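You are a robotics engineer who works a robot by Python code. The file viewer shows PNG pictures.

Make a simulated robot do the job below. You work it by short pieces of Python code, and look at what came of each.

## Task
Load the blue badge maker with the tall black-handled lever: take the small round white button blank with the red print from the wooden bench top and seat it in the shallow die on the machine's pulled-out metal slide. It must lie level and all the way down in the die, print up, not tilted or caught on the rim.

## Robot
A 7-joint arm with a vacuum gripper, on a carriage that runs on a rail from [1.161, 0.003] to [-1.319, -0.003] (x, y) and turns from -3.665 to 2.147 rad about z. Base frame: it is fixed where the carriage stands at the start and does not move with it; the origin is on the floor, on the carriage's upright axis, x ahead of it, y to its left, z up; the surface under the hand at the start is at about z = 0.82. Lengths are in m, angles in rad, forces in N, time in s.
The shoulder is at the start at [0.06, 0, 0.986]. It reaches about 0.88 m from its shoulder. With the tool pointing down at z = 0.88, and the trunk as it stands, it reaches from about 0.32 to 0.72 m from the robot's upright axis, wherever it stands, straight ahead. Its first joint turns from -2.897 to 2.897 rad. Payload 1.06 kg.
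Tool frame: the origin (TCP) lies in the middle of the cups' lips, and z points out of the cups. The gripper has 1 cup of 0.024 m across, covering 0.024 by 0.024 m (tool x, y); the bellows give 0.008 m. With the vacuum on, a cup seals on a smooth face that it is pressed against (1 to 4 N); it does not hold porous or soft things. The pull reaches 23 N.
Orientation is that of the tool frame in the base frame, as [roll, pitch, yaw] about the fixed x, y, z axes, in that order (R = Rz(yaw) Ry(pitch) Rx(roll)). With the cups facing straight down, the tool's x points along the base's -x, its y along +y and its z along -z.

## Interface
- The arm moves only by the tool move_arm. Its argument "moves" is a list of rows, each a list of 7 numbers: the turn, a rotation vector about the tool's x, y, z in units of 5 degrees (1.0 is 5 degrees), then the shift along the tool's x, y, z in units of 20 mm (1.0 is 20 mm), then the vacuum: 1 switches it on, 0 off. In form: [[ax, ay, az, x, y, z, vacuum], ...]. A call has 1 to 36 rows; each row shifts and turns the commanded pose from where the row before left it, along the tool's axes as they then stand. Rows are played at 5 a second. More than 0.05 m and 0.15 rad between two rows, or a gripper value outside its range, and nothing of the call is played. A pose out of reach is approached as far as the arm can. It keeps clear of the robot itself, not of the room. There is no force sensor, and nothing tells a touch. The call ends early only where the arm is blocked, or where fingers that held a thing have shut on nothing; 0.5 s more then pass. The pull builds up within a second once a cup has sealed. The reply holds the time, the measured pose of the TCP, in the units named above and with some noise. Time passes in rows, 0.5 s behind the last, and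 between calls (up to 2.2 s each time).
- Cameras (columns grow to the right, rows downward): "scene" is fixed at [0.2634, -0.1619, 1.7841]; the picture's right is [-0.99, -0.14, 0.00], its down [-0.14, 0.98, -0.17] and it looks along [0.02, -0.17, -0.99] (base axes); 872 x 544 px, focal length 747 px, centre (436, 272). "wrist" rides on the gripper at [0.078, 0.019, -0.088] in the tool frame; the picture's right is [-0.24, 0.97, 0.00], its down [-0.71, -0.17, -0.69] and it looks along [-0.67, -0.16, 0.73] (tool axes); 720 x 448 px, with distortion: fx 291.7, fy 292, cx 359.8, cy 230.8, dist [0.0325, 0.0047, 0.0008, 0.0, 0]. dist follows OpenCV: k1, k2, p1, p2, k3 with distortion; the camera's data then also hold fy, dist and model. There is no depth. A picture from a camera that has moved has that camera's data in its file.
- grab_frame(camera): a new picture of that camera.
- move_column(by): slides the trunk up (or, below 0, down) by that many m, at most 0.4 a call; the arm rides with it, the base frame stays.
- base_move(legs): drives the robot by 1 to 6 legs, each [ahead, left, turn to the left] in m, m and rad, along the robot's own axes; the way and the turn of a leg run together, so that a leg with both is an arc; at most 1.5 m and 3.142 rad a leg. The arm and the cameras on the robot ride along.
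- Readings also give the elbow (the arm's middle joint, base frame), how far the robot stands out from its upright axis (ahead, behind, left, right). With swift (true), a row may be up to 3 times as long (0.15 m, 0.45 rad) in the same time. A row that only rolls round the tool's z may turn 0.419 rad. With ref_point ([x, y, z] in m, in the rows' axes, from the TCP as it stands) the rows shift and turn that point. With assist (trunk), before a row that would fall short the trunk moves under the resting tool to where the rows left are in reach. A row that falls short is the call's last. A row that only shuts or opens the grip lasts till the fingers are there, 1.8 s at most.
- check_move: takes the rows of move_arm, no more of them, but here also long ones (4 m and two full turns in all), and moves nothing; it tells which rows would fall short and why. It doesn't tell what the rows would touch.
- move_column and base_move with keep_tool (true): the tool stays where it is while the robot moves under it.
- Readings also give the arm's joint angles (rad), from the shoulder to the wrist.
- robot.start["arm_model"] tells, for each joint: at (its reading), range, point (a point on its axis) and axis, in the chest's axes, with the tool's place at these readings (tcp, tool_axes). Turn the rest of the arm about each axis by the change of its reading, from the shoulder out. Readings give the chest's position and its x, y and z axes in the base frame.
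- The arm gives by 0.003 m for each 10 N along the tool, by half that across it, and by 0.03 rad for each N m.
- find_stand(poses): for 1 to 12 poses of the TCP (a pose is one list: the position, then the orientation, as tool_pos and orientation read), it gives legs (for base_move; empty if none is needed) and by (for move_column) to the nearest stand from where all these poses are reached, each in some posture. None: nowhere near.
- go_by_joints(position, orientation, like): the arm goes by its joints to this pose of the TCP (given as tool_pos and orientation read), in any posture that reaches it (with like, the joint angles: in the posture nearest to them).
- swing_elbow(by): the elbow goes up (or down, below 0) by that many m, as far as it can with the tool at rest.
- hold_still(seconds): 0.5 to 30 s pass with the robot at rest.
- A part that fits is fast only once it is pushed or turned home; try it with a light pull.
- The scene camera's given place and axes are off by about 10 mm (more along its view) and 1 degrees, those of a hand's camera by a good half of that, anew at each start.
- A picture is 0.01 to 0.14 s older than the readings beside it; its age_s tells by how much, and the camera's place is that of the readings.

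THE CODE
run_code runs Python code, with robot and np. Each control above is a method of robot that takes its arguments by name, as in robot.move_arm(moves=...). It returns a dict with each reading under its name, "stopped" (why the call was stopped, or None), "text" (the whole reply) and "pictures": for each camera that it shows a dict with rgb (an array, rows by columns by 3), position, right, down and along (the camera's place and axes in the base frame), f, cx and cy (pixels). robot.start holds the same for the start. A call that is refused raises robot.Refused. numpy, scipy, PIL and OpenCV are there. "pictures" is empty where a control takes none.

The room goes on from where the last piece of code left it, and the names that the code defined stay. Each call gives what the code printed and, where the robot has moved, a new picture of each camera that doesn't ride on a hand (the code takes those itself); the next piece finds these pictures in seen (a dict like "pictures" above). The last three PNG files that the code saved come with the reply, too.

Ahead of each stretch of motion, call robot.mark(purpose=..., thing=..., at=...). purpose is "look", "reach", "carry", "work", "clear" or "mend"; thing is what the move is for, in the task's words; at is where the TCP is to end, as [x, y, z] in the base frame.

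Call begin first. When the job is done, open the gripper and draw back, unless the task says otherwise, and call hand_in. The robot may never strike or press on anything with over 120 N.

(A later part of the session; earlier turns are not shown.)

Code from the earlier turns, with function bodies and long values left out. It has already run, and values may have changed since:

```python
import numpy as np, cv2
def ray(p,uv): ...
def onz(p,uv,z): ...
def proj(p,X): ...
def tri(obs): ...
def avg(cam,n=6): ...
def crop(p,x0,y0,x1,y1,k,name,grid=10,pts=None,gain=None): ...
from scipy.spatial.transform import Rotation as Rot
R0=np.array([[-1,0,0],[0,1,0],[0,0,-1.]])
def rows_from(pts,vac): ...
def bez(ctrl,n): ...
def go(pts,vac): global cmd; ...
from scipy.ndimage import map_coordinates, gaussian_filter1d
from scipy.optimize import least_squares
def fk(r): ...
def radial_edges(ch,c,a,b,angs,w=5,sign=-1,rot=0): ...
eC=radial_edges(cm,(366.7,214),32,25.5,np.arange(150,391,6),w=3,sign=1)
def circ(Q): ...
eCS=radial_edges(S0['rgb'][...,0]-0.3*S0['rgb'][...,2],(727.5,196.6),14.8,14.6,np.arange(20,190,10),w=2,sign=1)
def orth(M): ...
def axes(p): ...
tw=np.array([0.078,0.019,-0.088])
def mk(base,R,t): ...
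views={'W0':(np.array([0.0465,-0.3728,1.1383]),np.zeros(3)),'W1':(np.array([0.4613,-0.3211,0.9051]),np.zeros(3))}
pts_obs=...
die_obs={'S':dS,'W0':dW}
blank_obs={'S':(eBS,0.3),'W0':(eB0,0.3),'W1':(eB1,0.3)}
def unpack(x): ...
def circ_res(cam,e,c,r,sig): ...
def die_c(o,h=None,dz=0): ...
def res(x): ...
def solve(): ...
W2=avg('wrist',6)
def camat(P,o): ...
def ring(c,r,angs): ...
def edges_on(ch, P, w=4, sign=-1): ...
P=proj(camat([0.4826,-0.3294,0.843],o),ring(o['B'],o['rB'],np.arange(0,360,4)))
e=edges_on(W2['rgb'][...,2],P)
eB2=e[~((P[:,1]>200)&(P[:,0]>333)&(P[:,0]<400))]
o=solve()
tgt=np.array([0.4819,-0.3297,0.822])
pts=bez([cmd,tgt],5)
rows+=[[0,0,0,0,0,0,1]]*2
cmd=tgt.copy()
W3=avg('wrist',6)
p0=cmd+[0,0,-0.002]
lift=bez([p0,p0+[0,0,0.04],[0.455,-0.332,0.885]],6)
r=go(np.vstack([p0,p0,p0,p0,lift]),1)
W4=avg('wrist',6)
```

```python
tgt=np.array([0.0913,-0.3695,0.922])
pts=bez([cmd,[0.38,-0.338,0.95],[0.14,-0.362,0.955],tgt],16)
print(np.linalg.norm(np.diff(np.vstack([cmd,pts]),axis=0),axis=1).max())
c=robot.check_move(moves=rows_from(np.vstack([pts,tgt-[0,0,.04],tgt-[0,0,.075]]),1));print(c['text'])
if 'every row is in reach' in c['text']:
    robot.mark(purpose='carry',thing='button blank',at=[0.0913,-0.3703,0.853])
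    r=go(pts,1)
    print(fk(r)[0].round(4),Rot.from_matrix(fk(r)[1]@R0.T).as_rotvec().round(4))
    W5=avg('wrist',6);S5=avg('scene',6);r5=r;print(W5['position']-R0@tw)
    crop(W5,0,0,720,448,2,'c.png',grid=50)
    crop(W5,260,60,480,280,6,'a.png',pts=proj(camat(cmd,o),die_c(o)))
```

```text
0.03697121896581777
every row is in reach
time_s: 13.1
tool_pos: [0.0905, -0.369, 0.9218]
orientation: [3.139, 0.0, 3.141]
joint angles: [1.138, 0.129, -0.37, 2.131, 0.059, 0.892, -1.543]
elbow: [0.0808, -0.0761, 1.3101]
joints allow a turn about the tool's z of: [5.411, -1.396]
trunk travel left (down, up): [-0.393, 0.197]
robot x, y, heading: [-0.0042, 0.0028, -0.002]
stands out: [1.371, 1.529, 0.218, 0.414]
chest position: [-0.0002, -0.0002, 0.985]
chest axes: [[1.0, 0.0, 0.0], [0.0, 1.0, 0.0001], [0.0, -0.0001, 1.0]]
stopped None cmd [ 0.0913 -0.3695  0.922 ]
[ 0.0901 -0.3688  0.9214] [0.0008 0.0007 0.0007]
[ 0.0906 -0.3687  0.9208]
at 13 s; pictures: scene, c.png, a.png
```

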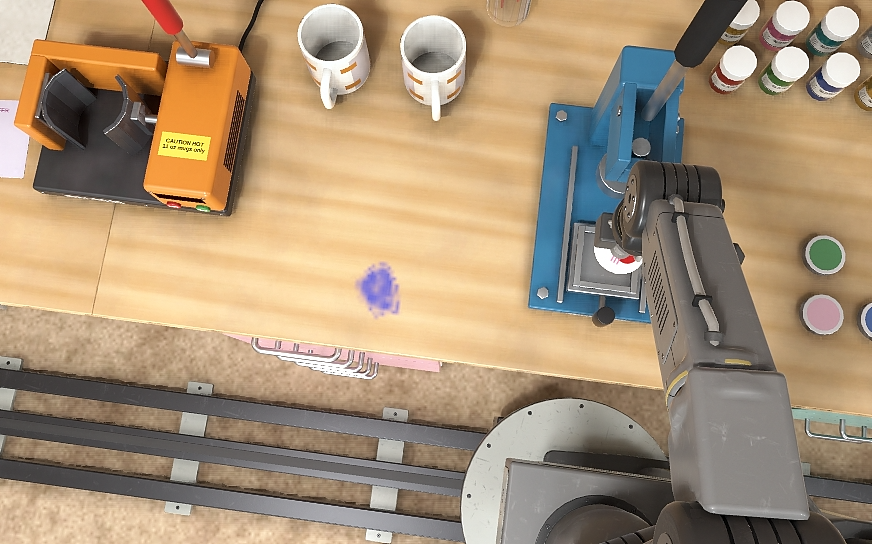

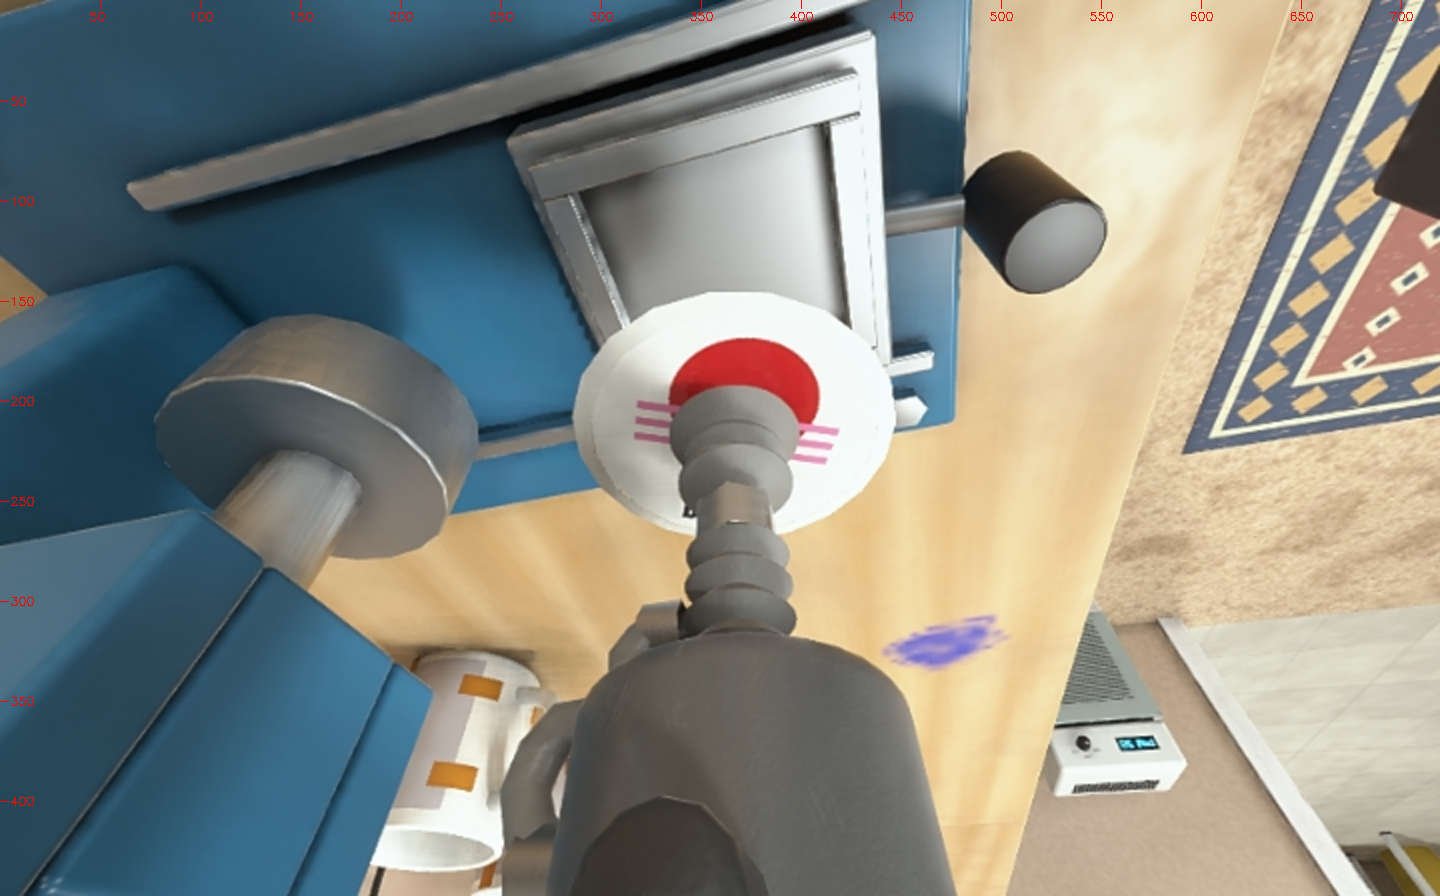

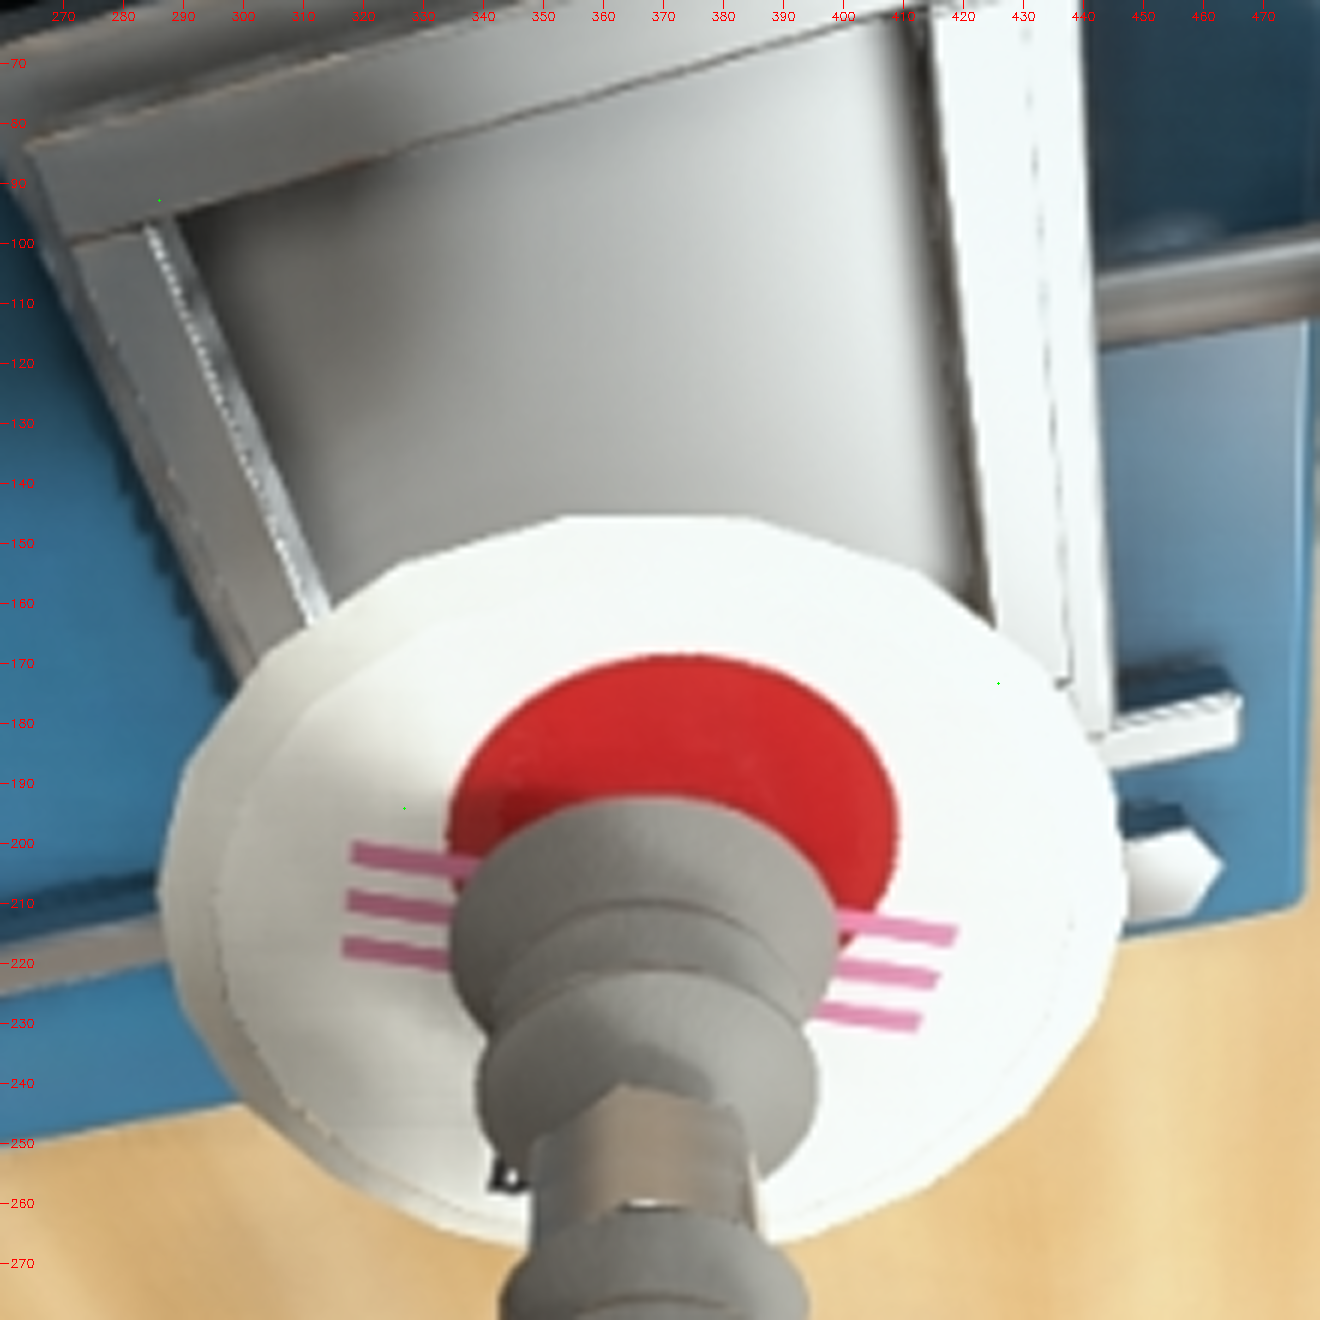

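```python
crop(W5,245,50,335,180,10,'a.png')
crop(W5,380,5,470,190,8,'b.png')
crop(S5,560,200,670,310,10,'c.png')
```

```text
at 13 s; pictures: a.png, b.png, c.png
```

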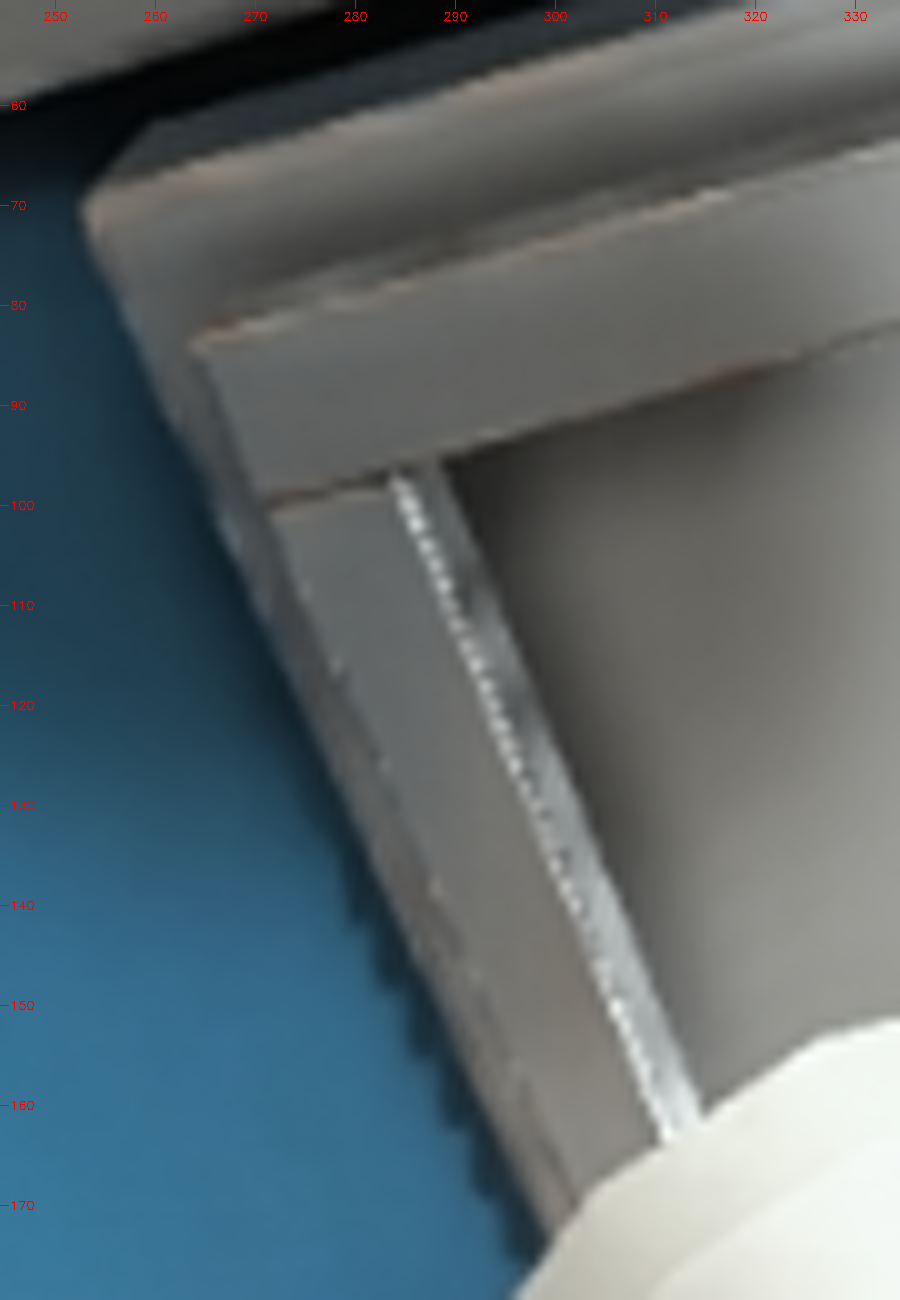

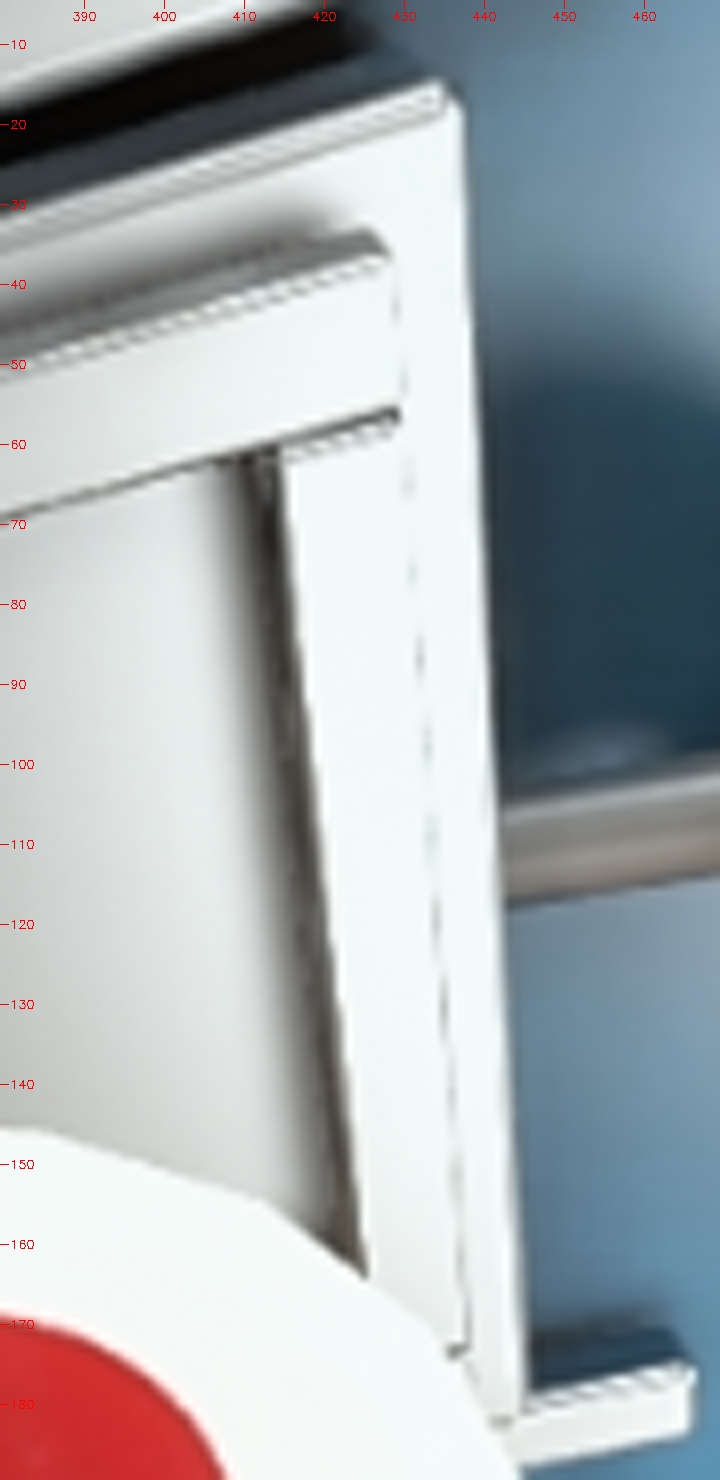

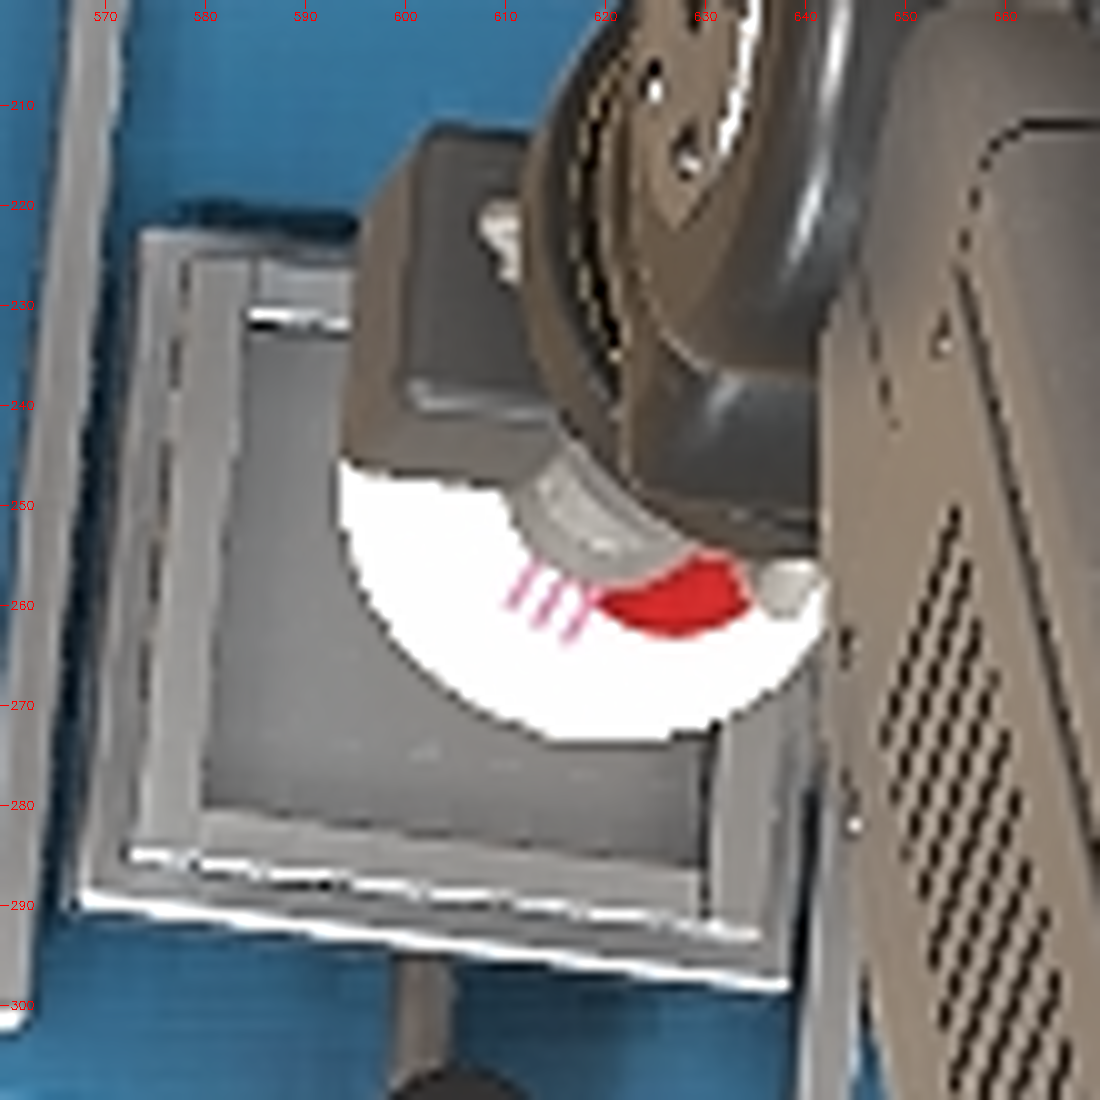

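```python
views['W5']=(np.array([0.0906,-0.3690,0.9214]),np.zeros(3))
P=proj(o['cams']['T'],ring([0,0,0.002],o['rB'],np.arange(0,360,4)))
ch=W5['rgb'][...,2]*0.7+W5['rgb'][...,0]*0.3
e=edges_on(ch,P,w=3)
keep=~((P[:,1]>230)&(P[:,0]>343)&(P[:,0]<392))&~((P[:,0]>424)&(P[:,1]<218))&~((P[:,0]<316)&(P[:,0]>306)&(P[:,1]<180))&~((P[:,0]<345)&(P[:,1]>208))
eH5=e[keep]
eHS=radial_edges(S5['rgb'][...,1],(619.5,247.5),26.2,26.2,np.arange(40,181,8),w=2.5)
crop(W5,260,120,480,290,6,'a.png',pts=eH5);crop(S5,580,230,660,290,12,'b.png',pts=eHS)
pts_obs[0][1]['W5']=(590.6,227);pts_obs[6][1]['W5']=(541.5,371.3);pts_obs[10][1]['W5']=(527.7,122.7)
lines={'W5':[(0,[(284.3,97.3),(311.3,162.5)]),(1,[(290,94.9),(380,69.4),(429,56.2)]),(2,[(414.3,62),(425.3,163)]),(3,[(436.3,173.5)])]}
def line_res(o):
    out=[];Dc=die_c(o)
    for k,L in lines.items():
        cam=o['cams'][k]
        for i,uv in L:
            a,b=Dc[i],Dc[(i+1)%4];t=(b-a)/np.linalg.norm(b-a);Q=onz(cam,uv,a[2]);Qn=a+((Q-a)@t)[:,None]*t
            p=proj(cam,Qn);tt=proj(cam,Qn+1e-4*t)-p;tt/=np.linalg.norm(tt,axis=1,keepdims=True);d=np.array(uv)-p
            out+=list((d[:,0]*tt[:,1]-d[:,1]*tt[:,0])/0.5)
    return out
held_idx=len(pts_obs)
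pts_obs.append((None,{'S':(619.5,247.5),'W5':(367,216)}))
held_views={'W5':eH5}
def res(x):
    o=unpack(x);C=o['cams'];R=[o['dtw']/0.004,o['dRw']/0.007,o['dts']/np.array([.008,.008,.015]),o['dRs']/0.012,[(o['rC']-0.0125)/0.0005,(o['zC']-0.0003)/0.0005]]
    for d in o['dv']:R+=[d[:3]/0.0005,d[3:]/0.0015]
    for j,((z,ob),X) in enumerate(zip(pts_obs,o['X'])):
        if j==held_idx:
            R+=[circ_res(C['W5'],eH5,X,o['rB'],0.3),circ_res(C['S'],eHS,X,o['rB'],0.3)];continue
        for k,uv in ob.items():R.append((proj(C[k],X)[0]-uv)/0.6)
        if z is not None:R.append([(X[2]-z)/0.004])
    for k,uv in die_obs.items():R.append((proj(C[k],die_c(o))-uv).ravel()/0.6)
    for k,(e,sg) in blank_obs.items():R.append(circ_res(C[k],e,o['B'],o['rB'],sg))
    R.append(circ_res(C['T'],eC,np.array([0,0,o['zC']]),o['rC'],0.3))
    R.append(circ_res(C['S'],eCS,views['W0'][0]+o['dv'][0][:3]+[0,0,o['zC']],o['rC'],0.4))
    R.append(line_res(o))
    return np.concatenate([np.ravel(a) for a in R])
o=solve();print(np.round(line_res(o),1))
H=o['X'][held_idx];print('held',H.round(4),'die-held',(o['D']-H).round(4))
# wall depth from the foot of the far wall
for dz in (0.003,0.004,0.005,0.006,0.007):
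    print(dz,onz(o['cams']['W5'],[(288.6,96),(315,160.5)],o['D'][2]-dz)[:,1].round(4),(o['D'][1]-o['h']).round(4))
```

```text
cost 29.582337940861848 340
dtw [-0.0063 -0.0041  0.0009] [0.0007 0.0003 0.001 ]
dRw [-0.0016  0.0008  0.0051] [0.0025 0.0017 0.0022]
dts [ 0.0073  0.0051 -0.0052] [0.0043 0.0029 0.0019]
dRs [-0.0121 -0.0117 -0.0068] [0.0031 0.0049 0.0019]
B [ 0.4823 -0.3297  0.8249] [0.0008 0.0004 0.0011]
rB 0.0305 0.0001
rC 0.0126 0.0001
zC 0.0003 0.0005
D [ 0.0913 -0.3701  0.8561] [0.0008 0.0006 0.0013]
yaw 0.0049 0.0039
h 0.032 0.0002
[[ 0.     -0.0002  0.0001  0.0002 -0.0001 -0.0005]
 [ 0.     -0.0001 -0.      0.0001  0.0002  0.0004]
 [-0.      0.0002  0.0003 -0.     -0.0001 -0.    ]
 [-0.      0.0001 -0.0003 -0.0002 -0.0001 -0.0001]]
[ 0.8  0.7 -0.3  0.5 -1.2  0.8  1.  -2. ]
held [ 0.091  -0.369   0.9228] die-held [ 0.0003 -0.0011 -0.0666]
0.003 [-0.4011 -0.4007] -0.4021
0.004 [-0.4014 -0.401 ] -0.4021
0.005 [-0.4017 -0.4013] -0.4021
0.006 [-0.402  -0.4016] -0.4021
0.007 [-0.4023 -0.4019] -0.4021
at 13 s; pictures: a.png, b.png
```

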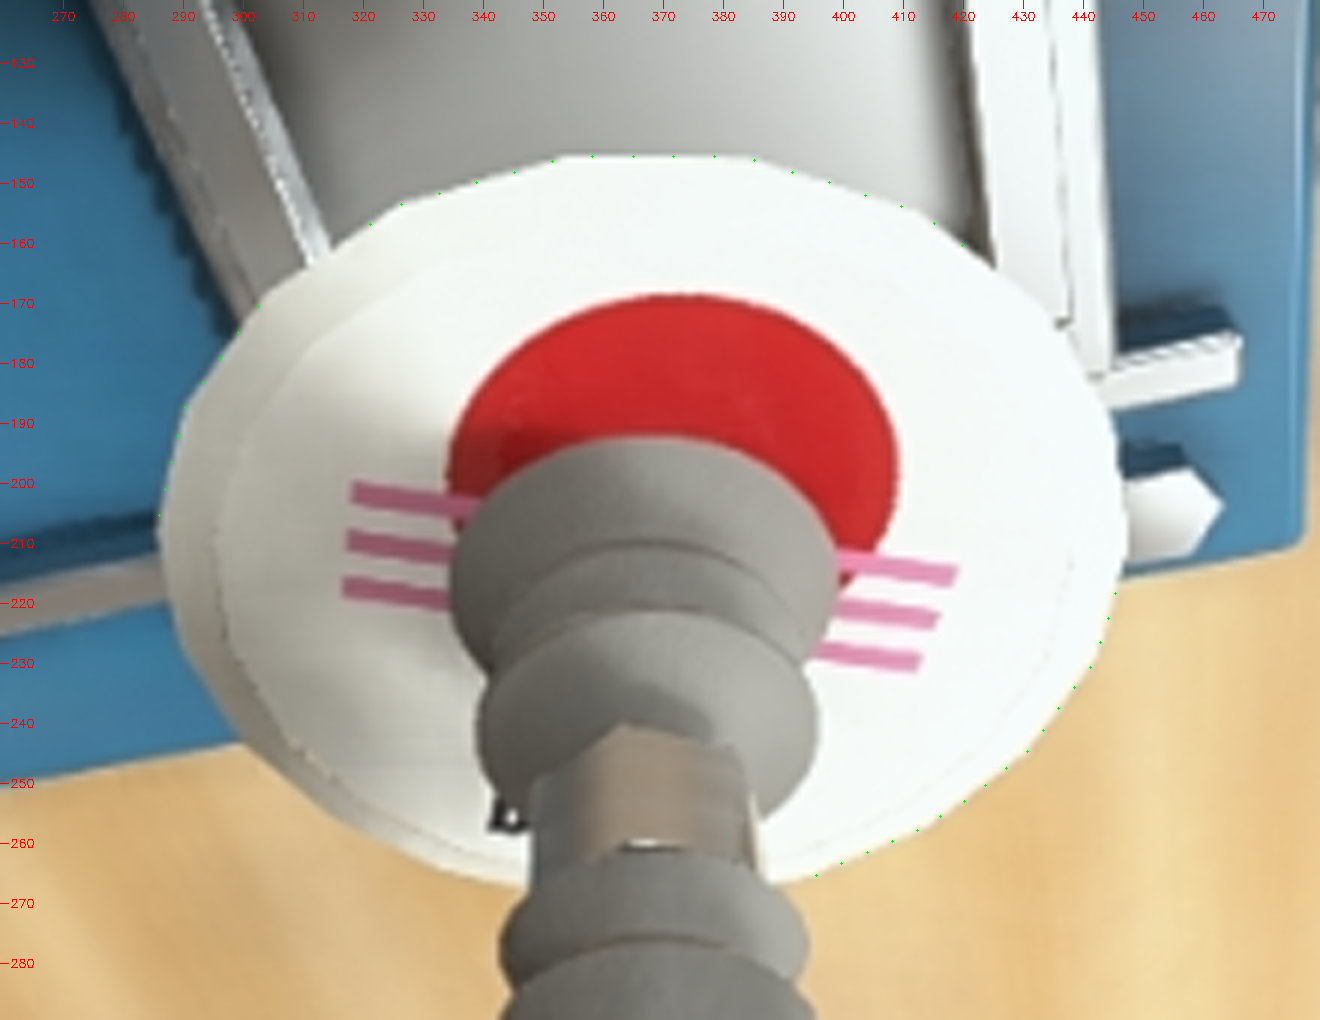

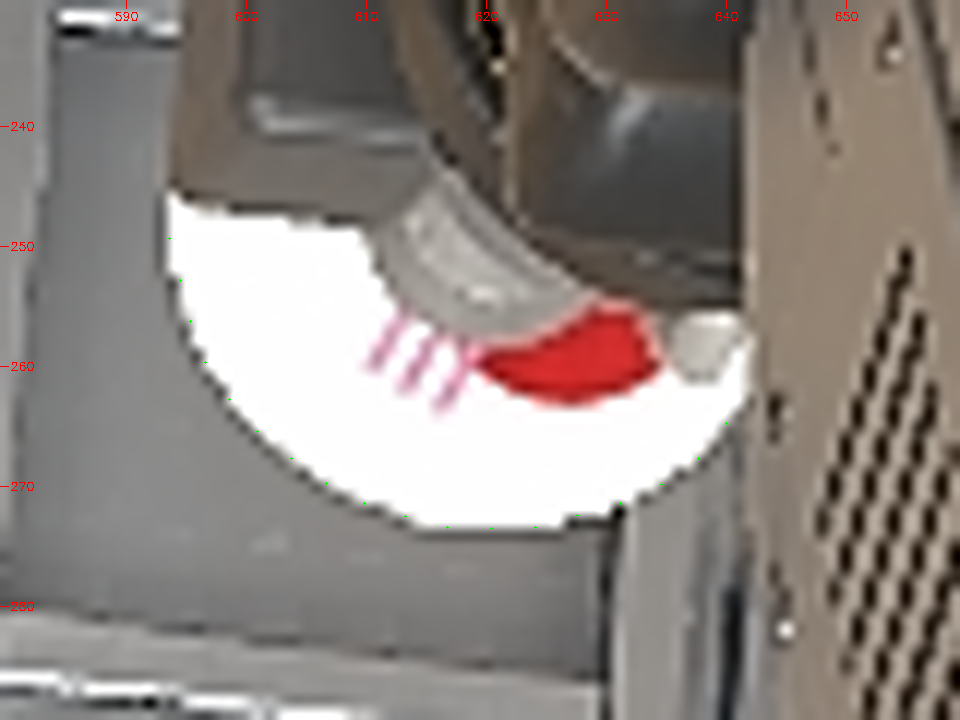

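```python
robot.mark(purpose='carry',thing='button blank',at=[0.0913,-0.3704,0.852])
tgt=np.array([0.0913,-0.3704,0.864])
r=go(bez([cmd,tgt],6),1)
print(fk(r)[0].round(4),Rot.from_matrix(fk(r)[1]@R0.T).as_rotvec().round(4))
W6=avg('wrist',6);S6=avg('scene',6);r6=r;print(W6['position']-R0@tw)
crop(W6,230,80,490,300,5,'a.png',pts=proj(camat(fk(r)[0],o),die_c(o)))
crop(S6,560,200,670,310,10,'b.png')
crop(W6,0,0,720,448,2,'c.png',grid=50)
```

```text
time_s: 14.7
tool_pos: [0.0925, -0.3693, 0.8638]
orientation: [3.139, 0.0, 3.141]
joint angles: [1.157, 0.253, -0.354, 2.185, 0.133, 0.724, -1.602]
elbow: [0.0963, -0.1119, 1.3006]
joints allow a turn about the tool's z of: [5.411, -1.571]
trunk travel left (down, up): [-0.393, 0.197]
robot x, y, heading: [-0.0042, 0.0028, -0.002]
stands out: [1.371, 1.529, 0.219, 0.416]
chest position: [-0.0002, -0.0002, 0.985]
chest axes: [[1.0, 0.0, 0.0], [0.0, 1.0, 0.0], [0.0, 0.0, 1.0]]
stopped None cmd [ 0.0913 -0.3704  0.864 ]
[ 0.0926 -0.3694  0.8628] [ 0.0009 -0.001   0.0014]
[ 0.0932 -0.3699  0.8633]
at 15 s; pictures: scene, a.png, b.png, c.png
```

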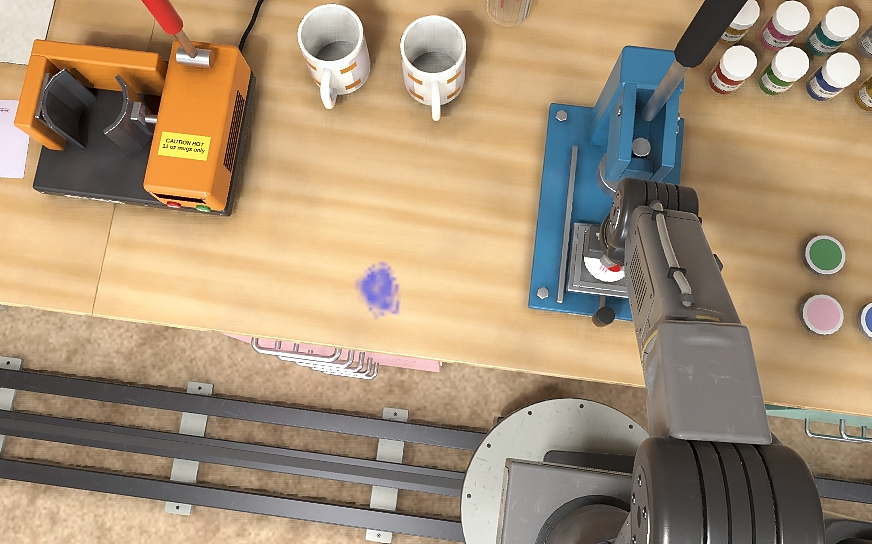

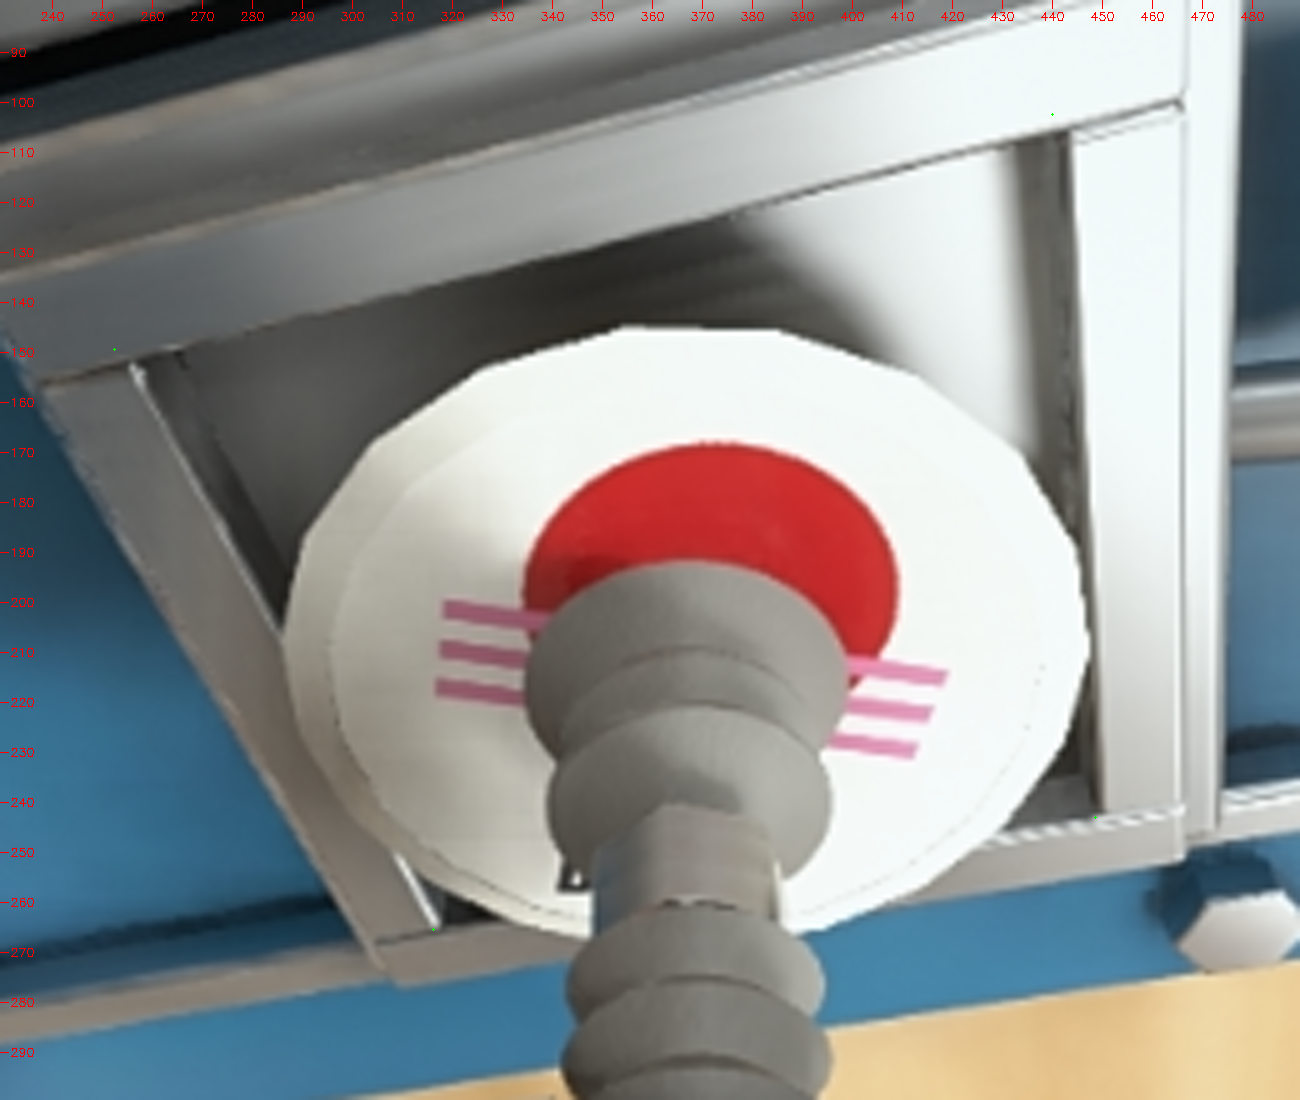

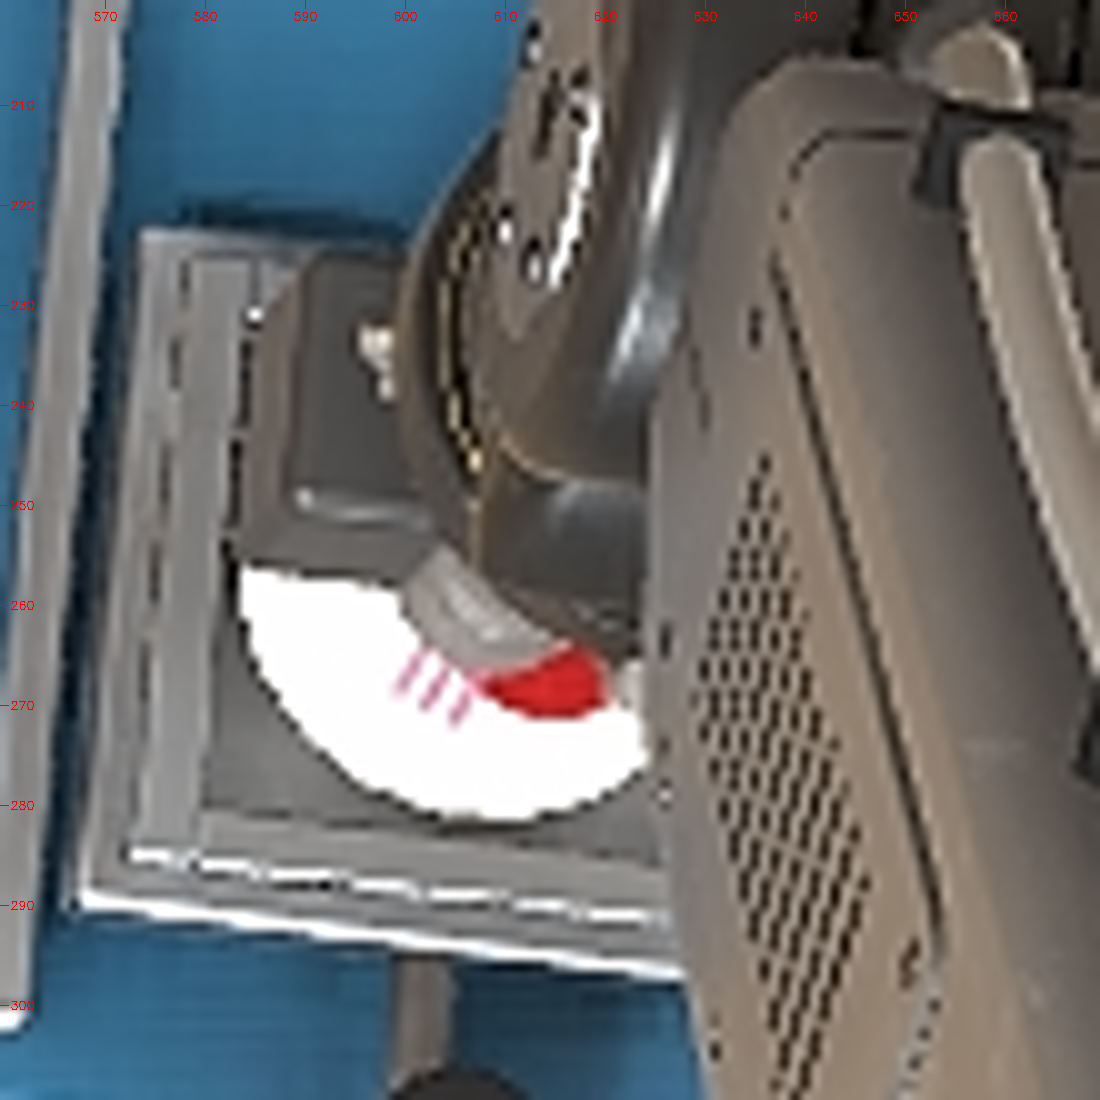

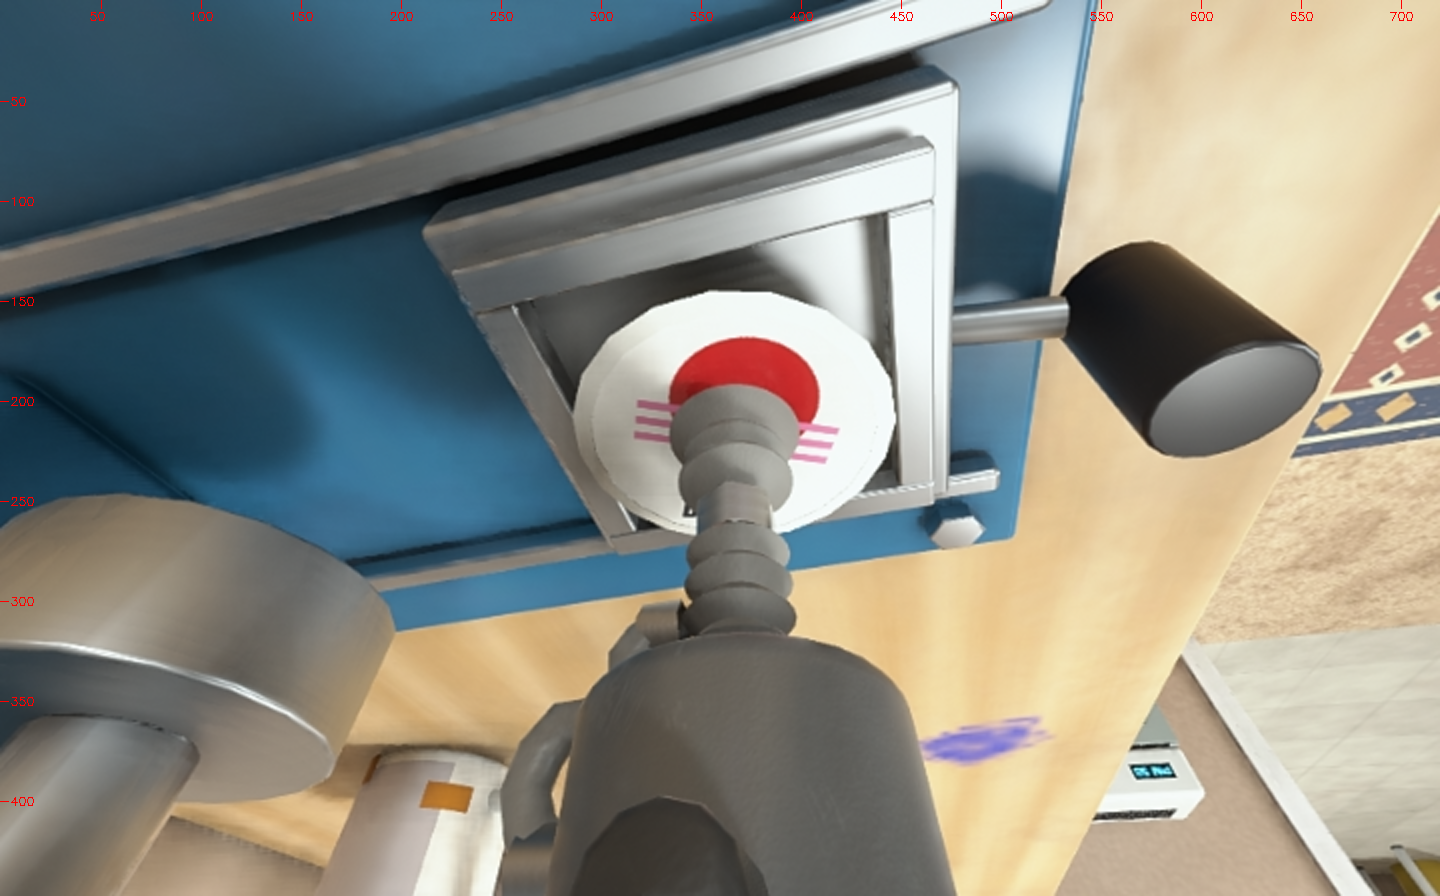

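```python
views['W6']=(np.array([0.0921,-0.3699,0.8636]),np.zeros(3))
die_obs['W6']=[(317,265.3),(256.3,152.3),(444,106),(450.3,243.3)]
P=proj(o['cams']['T'],ring([0.0003,0,0.0015],o['rB'],np.arange(0,360,4)))
e=edges_on(W6['rgb'].mean(2),P,w=2.5)
keep=~((P[:,1]>230)&(P[:,0]>343)&(P[:,0]<392))&~((P[:,0]<312)&(P[:,1]>238))&~((P[:,0]>420)&(P[:,0]<431)&(P[:,1]>238))
eH6=e[keep]
eHS6=radial_edges(S6['rgb'][...,1],(608,257),24.6,24.6,np.arange(56,177,8),w=2.5)
T=o['cams']['T']
def fit_die(cam,uv,h):
    f=least_squares(lambda x:(proj(cam,die_c({'D':x[:3],'yaw':x[3],'h':h}))-uv).ravel(),[0,0,-0.008,0],x_scale=.001);return f.x,f.fun
def fit_c(cam,e,rr,x0=(0,0,0.002)):
    f=least_squares(lambda x:circ_res(cam,e,x,rr,.3),x0,x_scale=.001,loss='soft_l1');return f.x
hb=fit_c(T,eH6,o['rB']);print('held',hb.round(4))
for h in (0.0316,0.032,0.0324):
    x,f=fit_die(T,np.array(die_obs['W6']),h);print(h,x.round(4),f.round(1),(x[:3]-hb).round(4))
pts_obs[6][1]['W6']=None;del pts_obs[6][1]['W6']
pts_obs[9][1]['W6']=(477.5,265.5)
h2=len(pts_obs);pts_obs.append((None,{'S':(608,257),'W6':(367,215)}))
def res(x):
    o=unpack(x);C=o['cams'];R=[o['dtw']/0.004,o['dRw']/0.007,o['dts']/np.array([.008,.008,.015]),o['dRs']/0.012,[(o['rC']-0.0125)/0.0005,(o['zC']-0.0003)/0.0005]]
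    for d in o['dv']:R+=[d[:3]/0.0007,d[3:]/0.0015]
    for j,((z,ob),X) in enumerate(zip(pts_obs,o['X'])):
        if j==held_idx:
            R+=[circ_res(C['W5'],eH5,X,o['rB'],0.3),circ_res(C['S'],eHS,X,o['rB'],0.3)];continue
        if j==h2:
            R+=[circ_res(C['W6'],eH6,X,o['rB'],0.3),circ_res(C['S'],eHS6,X,o['rB'],0.3)];continue
        for k,uv in ob.items():R.append((proj(C[k],X)[0]-uv)/0.6)
        if z is not None:R.append([(X[2]-z)/0.004])
    for k,uv in die_obs.items():R.append((proj(C[k],die_c(o))-uv).ravel()/0.6)
    for k,(e,sg) in blank_obs.items():R.append(circ_res(C[k],e,o['B'],o['rB'],sg))
    R.append(circ_res(C['T'],eC,np.array([0,0,o['zC']]),o['rC'],0.3))
    R.append(circ_res(C['S'],eCS,views['W0'][0]+o['dv'][0][:3]+[0,0,o['zC']],o['rC'],0.4))
    R.append(line_res(o))
    return np.concatenate([np.ravel(a) for a in R])
o=solve();H=o['X'][h2];print('held',H.round(4),'die-held',(o['D']-H).round(4))
for dz in (0.003,0.004,0.005,0.006,0.007):
    print(dz,proj(o['cams']['W6'],die_c(o,dz=-dz))[3].round(1))
crop(W6,410,190,500,280,12,'a.png',pts=eH6)
crop(W6,230,80,490,300,5,'b.png',pts=np.vstack([eH6,proj(o['cams']['W6'],ring([H[0],H[1],o['D'][2]],o['rB'],np.arange(0,360,2)))]))
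```

```text
held [ 0.0004 -0.0002  0.0014]
0.0316 [-0.001   0.0003 -0.0056 -0.0008] [ 1.1  0.9  0.3 -1.2 -0.8 -0.2 -0.3  1.1] [-0.0014  0.0005 -0.007 ]
0.032 [-0.0001  0.0001 -0.0068 -0.0008] [ 1.1  0.9  0.3 -1.2 -0.8 -0.2 -0.3  1.1] [-0.0005  0.0003 -0.0082]
0.0324 [ 0.0008 -0.0001 -0.0079 -0.0008] [ 1.1  0.9  0.3 -1.2 -0.8 -0.2 -0.3  1.1] [ 0.0004  0.0001 -0.0094]
cost 44.53713146899563 433
dtw [-0.0061 -0.0042  0.0008] [0.0007 0.0003 0.001 ]
dRw [-0.0024 -0.0003  0.0051] [0.0022 0.0018 0.0022]
dts [ 0.0077  0.0058 -0.0052] [0.0041 0.0028 0.0019]
dRs [-0.0129 -0.0113 -0.0062] [0.003  0.0047 0.002 ]
B [ 0.4822 -0.3296  0.8254] [0.0009 0.0005 0.0012]
rB 0.0305 0.0001
rC 0.0126 0.0001
zC 0.0003 0.0005
D [ 0.0914 -0.3699  0.8566] [0.0008 0.0005 0.0012]
yaw 0.0026 0.0034
h 0.032 0.0002
[[ 0.0001 -0.0003 -0.      0.0002  0.0002 -0.0006]
 [ 0.0001 -0.0001  0.0001 -0.      0.0002  0.0003]
 [ 0.      0.0003  0.0006 -0.0001 -0.     -0.    ]
 [ 0.0002  0.0001 -0.0003  0.0002  0.0001 -0.0005]
 [-0.0005 -0.     -0.0005 -0.0002 -0.0006  0.0005]]
held [ 0.0919 -0.37    0.8647] die-held [-0.0005  0.0002 -0.0082]
0.003 [448.4 239.5]
0.004 [447.9 238. ]
0.005 [447.5 236.5]
0.006 [447.  235.1]
0.007 [446.5 233.6]
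at 15 s; pictures: a.png, b.png
```

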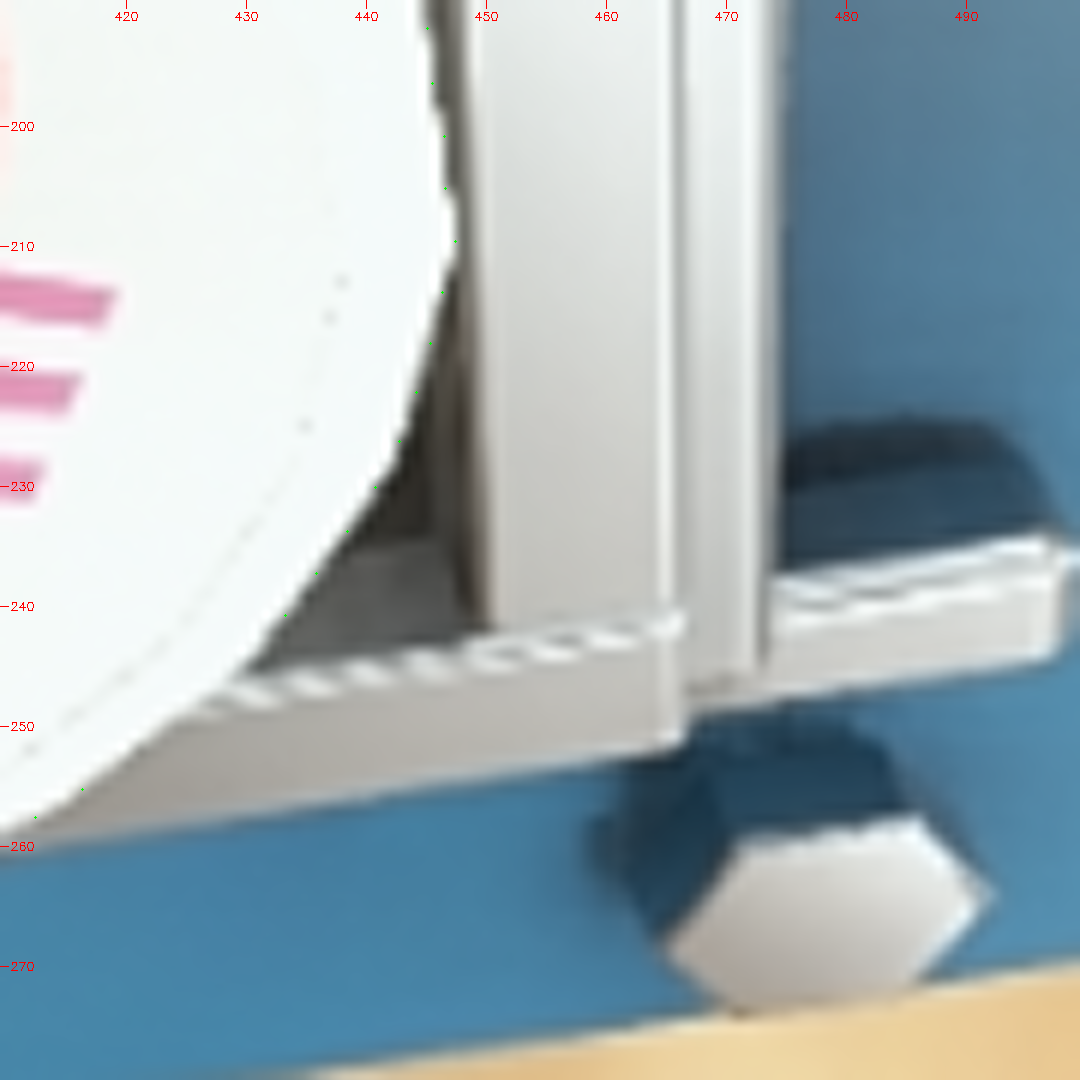

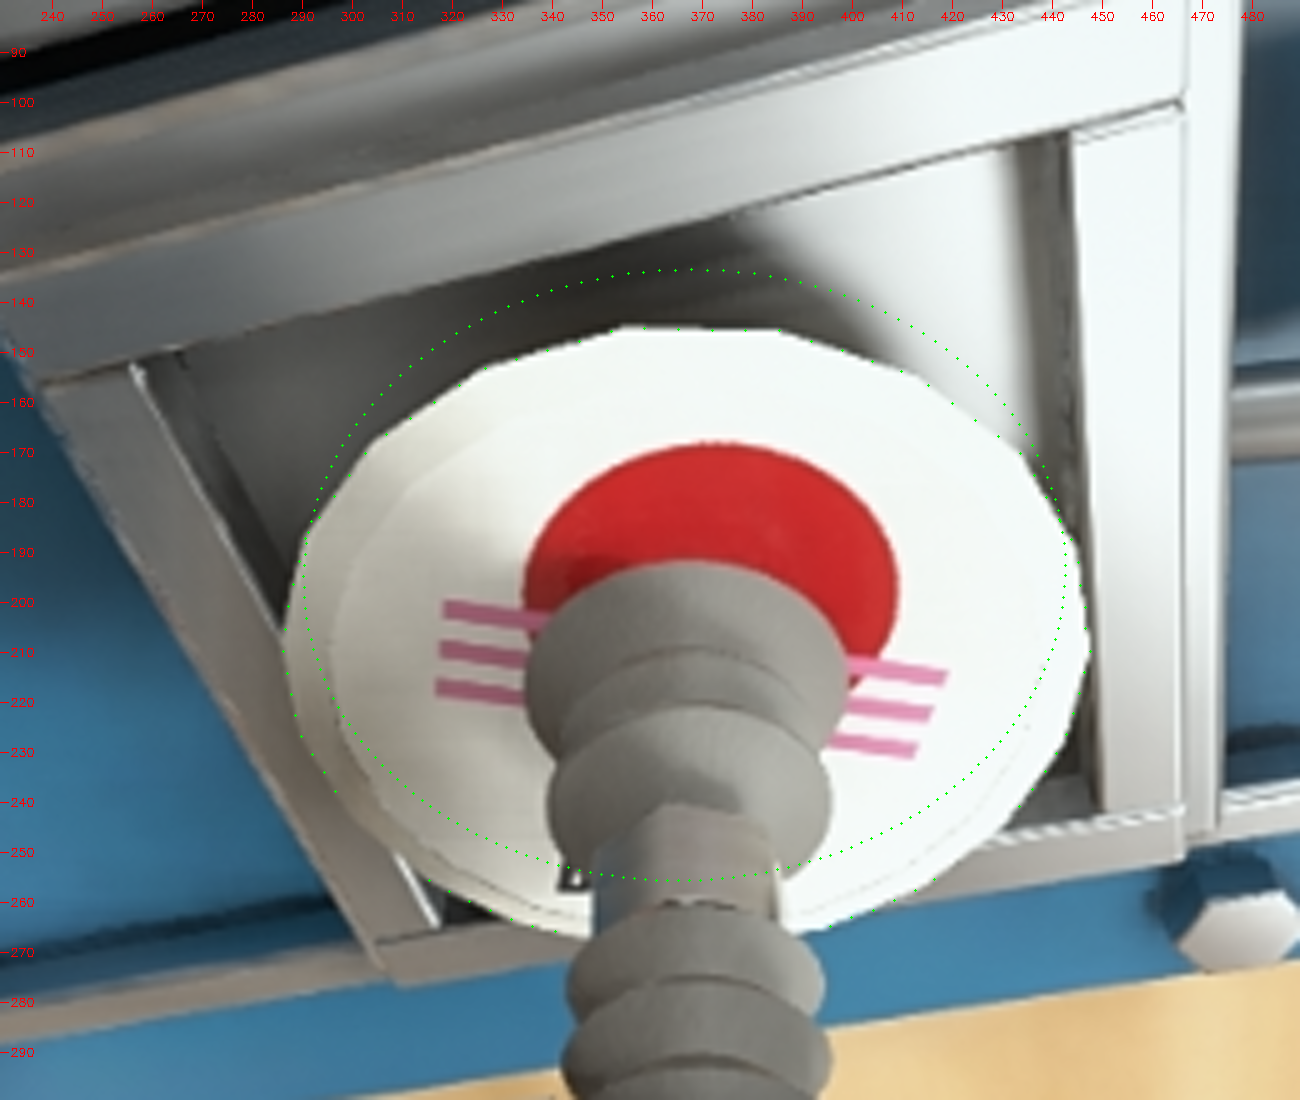

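```python
robot.mark(purpose='carry',thing='button blank',at=[0.0908,-0.3703,0.851])
tgt=np.array([0.0908,-0.3703,0.851])
r=go(bez([cmd,[0.0908,-0.3703,0.862],tgt],6),1)
print(fk(r)[0].round(4),Rot.from_matrix(fk(r)[1]@R0.T).as_rotvec().round(4))
W7=avg('wrist',6);S7=avg('scene',6);r7=r;print(W7['position']-R0@tw)
crop(W7,230,90,490,310,5,'a.png',pts=np.vstack([eH6,eC]))
crop(S7,560,200,670,310,10,'b.png')
```

```text
time_s: 16.0
tool_pos: [0.0913, -0.3718, 0.8548]
orientation: [3.141, 0.0, 3.141]
joint angles: [1.216, 0.274, -0.295, 2.189, 0.124, 0.693, -1.597]
elbow: [0.0935, -0.1186, 1.2995]
joints allow a turn about the tool's z of: [5.411, -1.571]
trunk travel left (down, up): [-0.393, 0.197]
robot x, y, heading: [-0.0042, 0.0028, -0.002]
stands out: [1.371, 1.529, 0.219, 0.417]
chest position: [-0.0001, -0.0007, 0.9867]
chest axes: [[1.0, 0.0, 0.0], [0.0, 1.0, -0.0002], [0.0, 0.0002, 1.0]]
stopped None cmd [ 0.0908 -0.3703  0.851 ]
[ 0.0912 -0.3711  0.8543] [-0.0008 -0.0004  0.0009]
[ 0.0934 -0.372   0.8532]
at 16 s; pictures: scene, a.png, b.png
```

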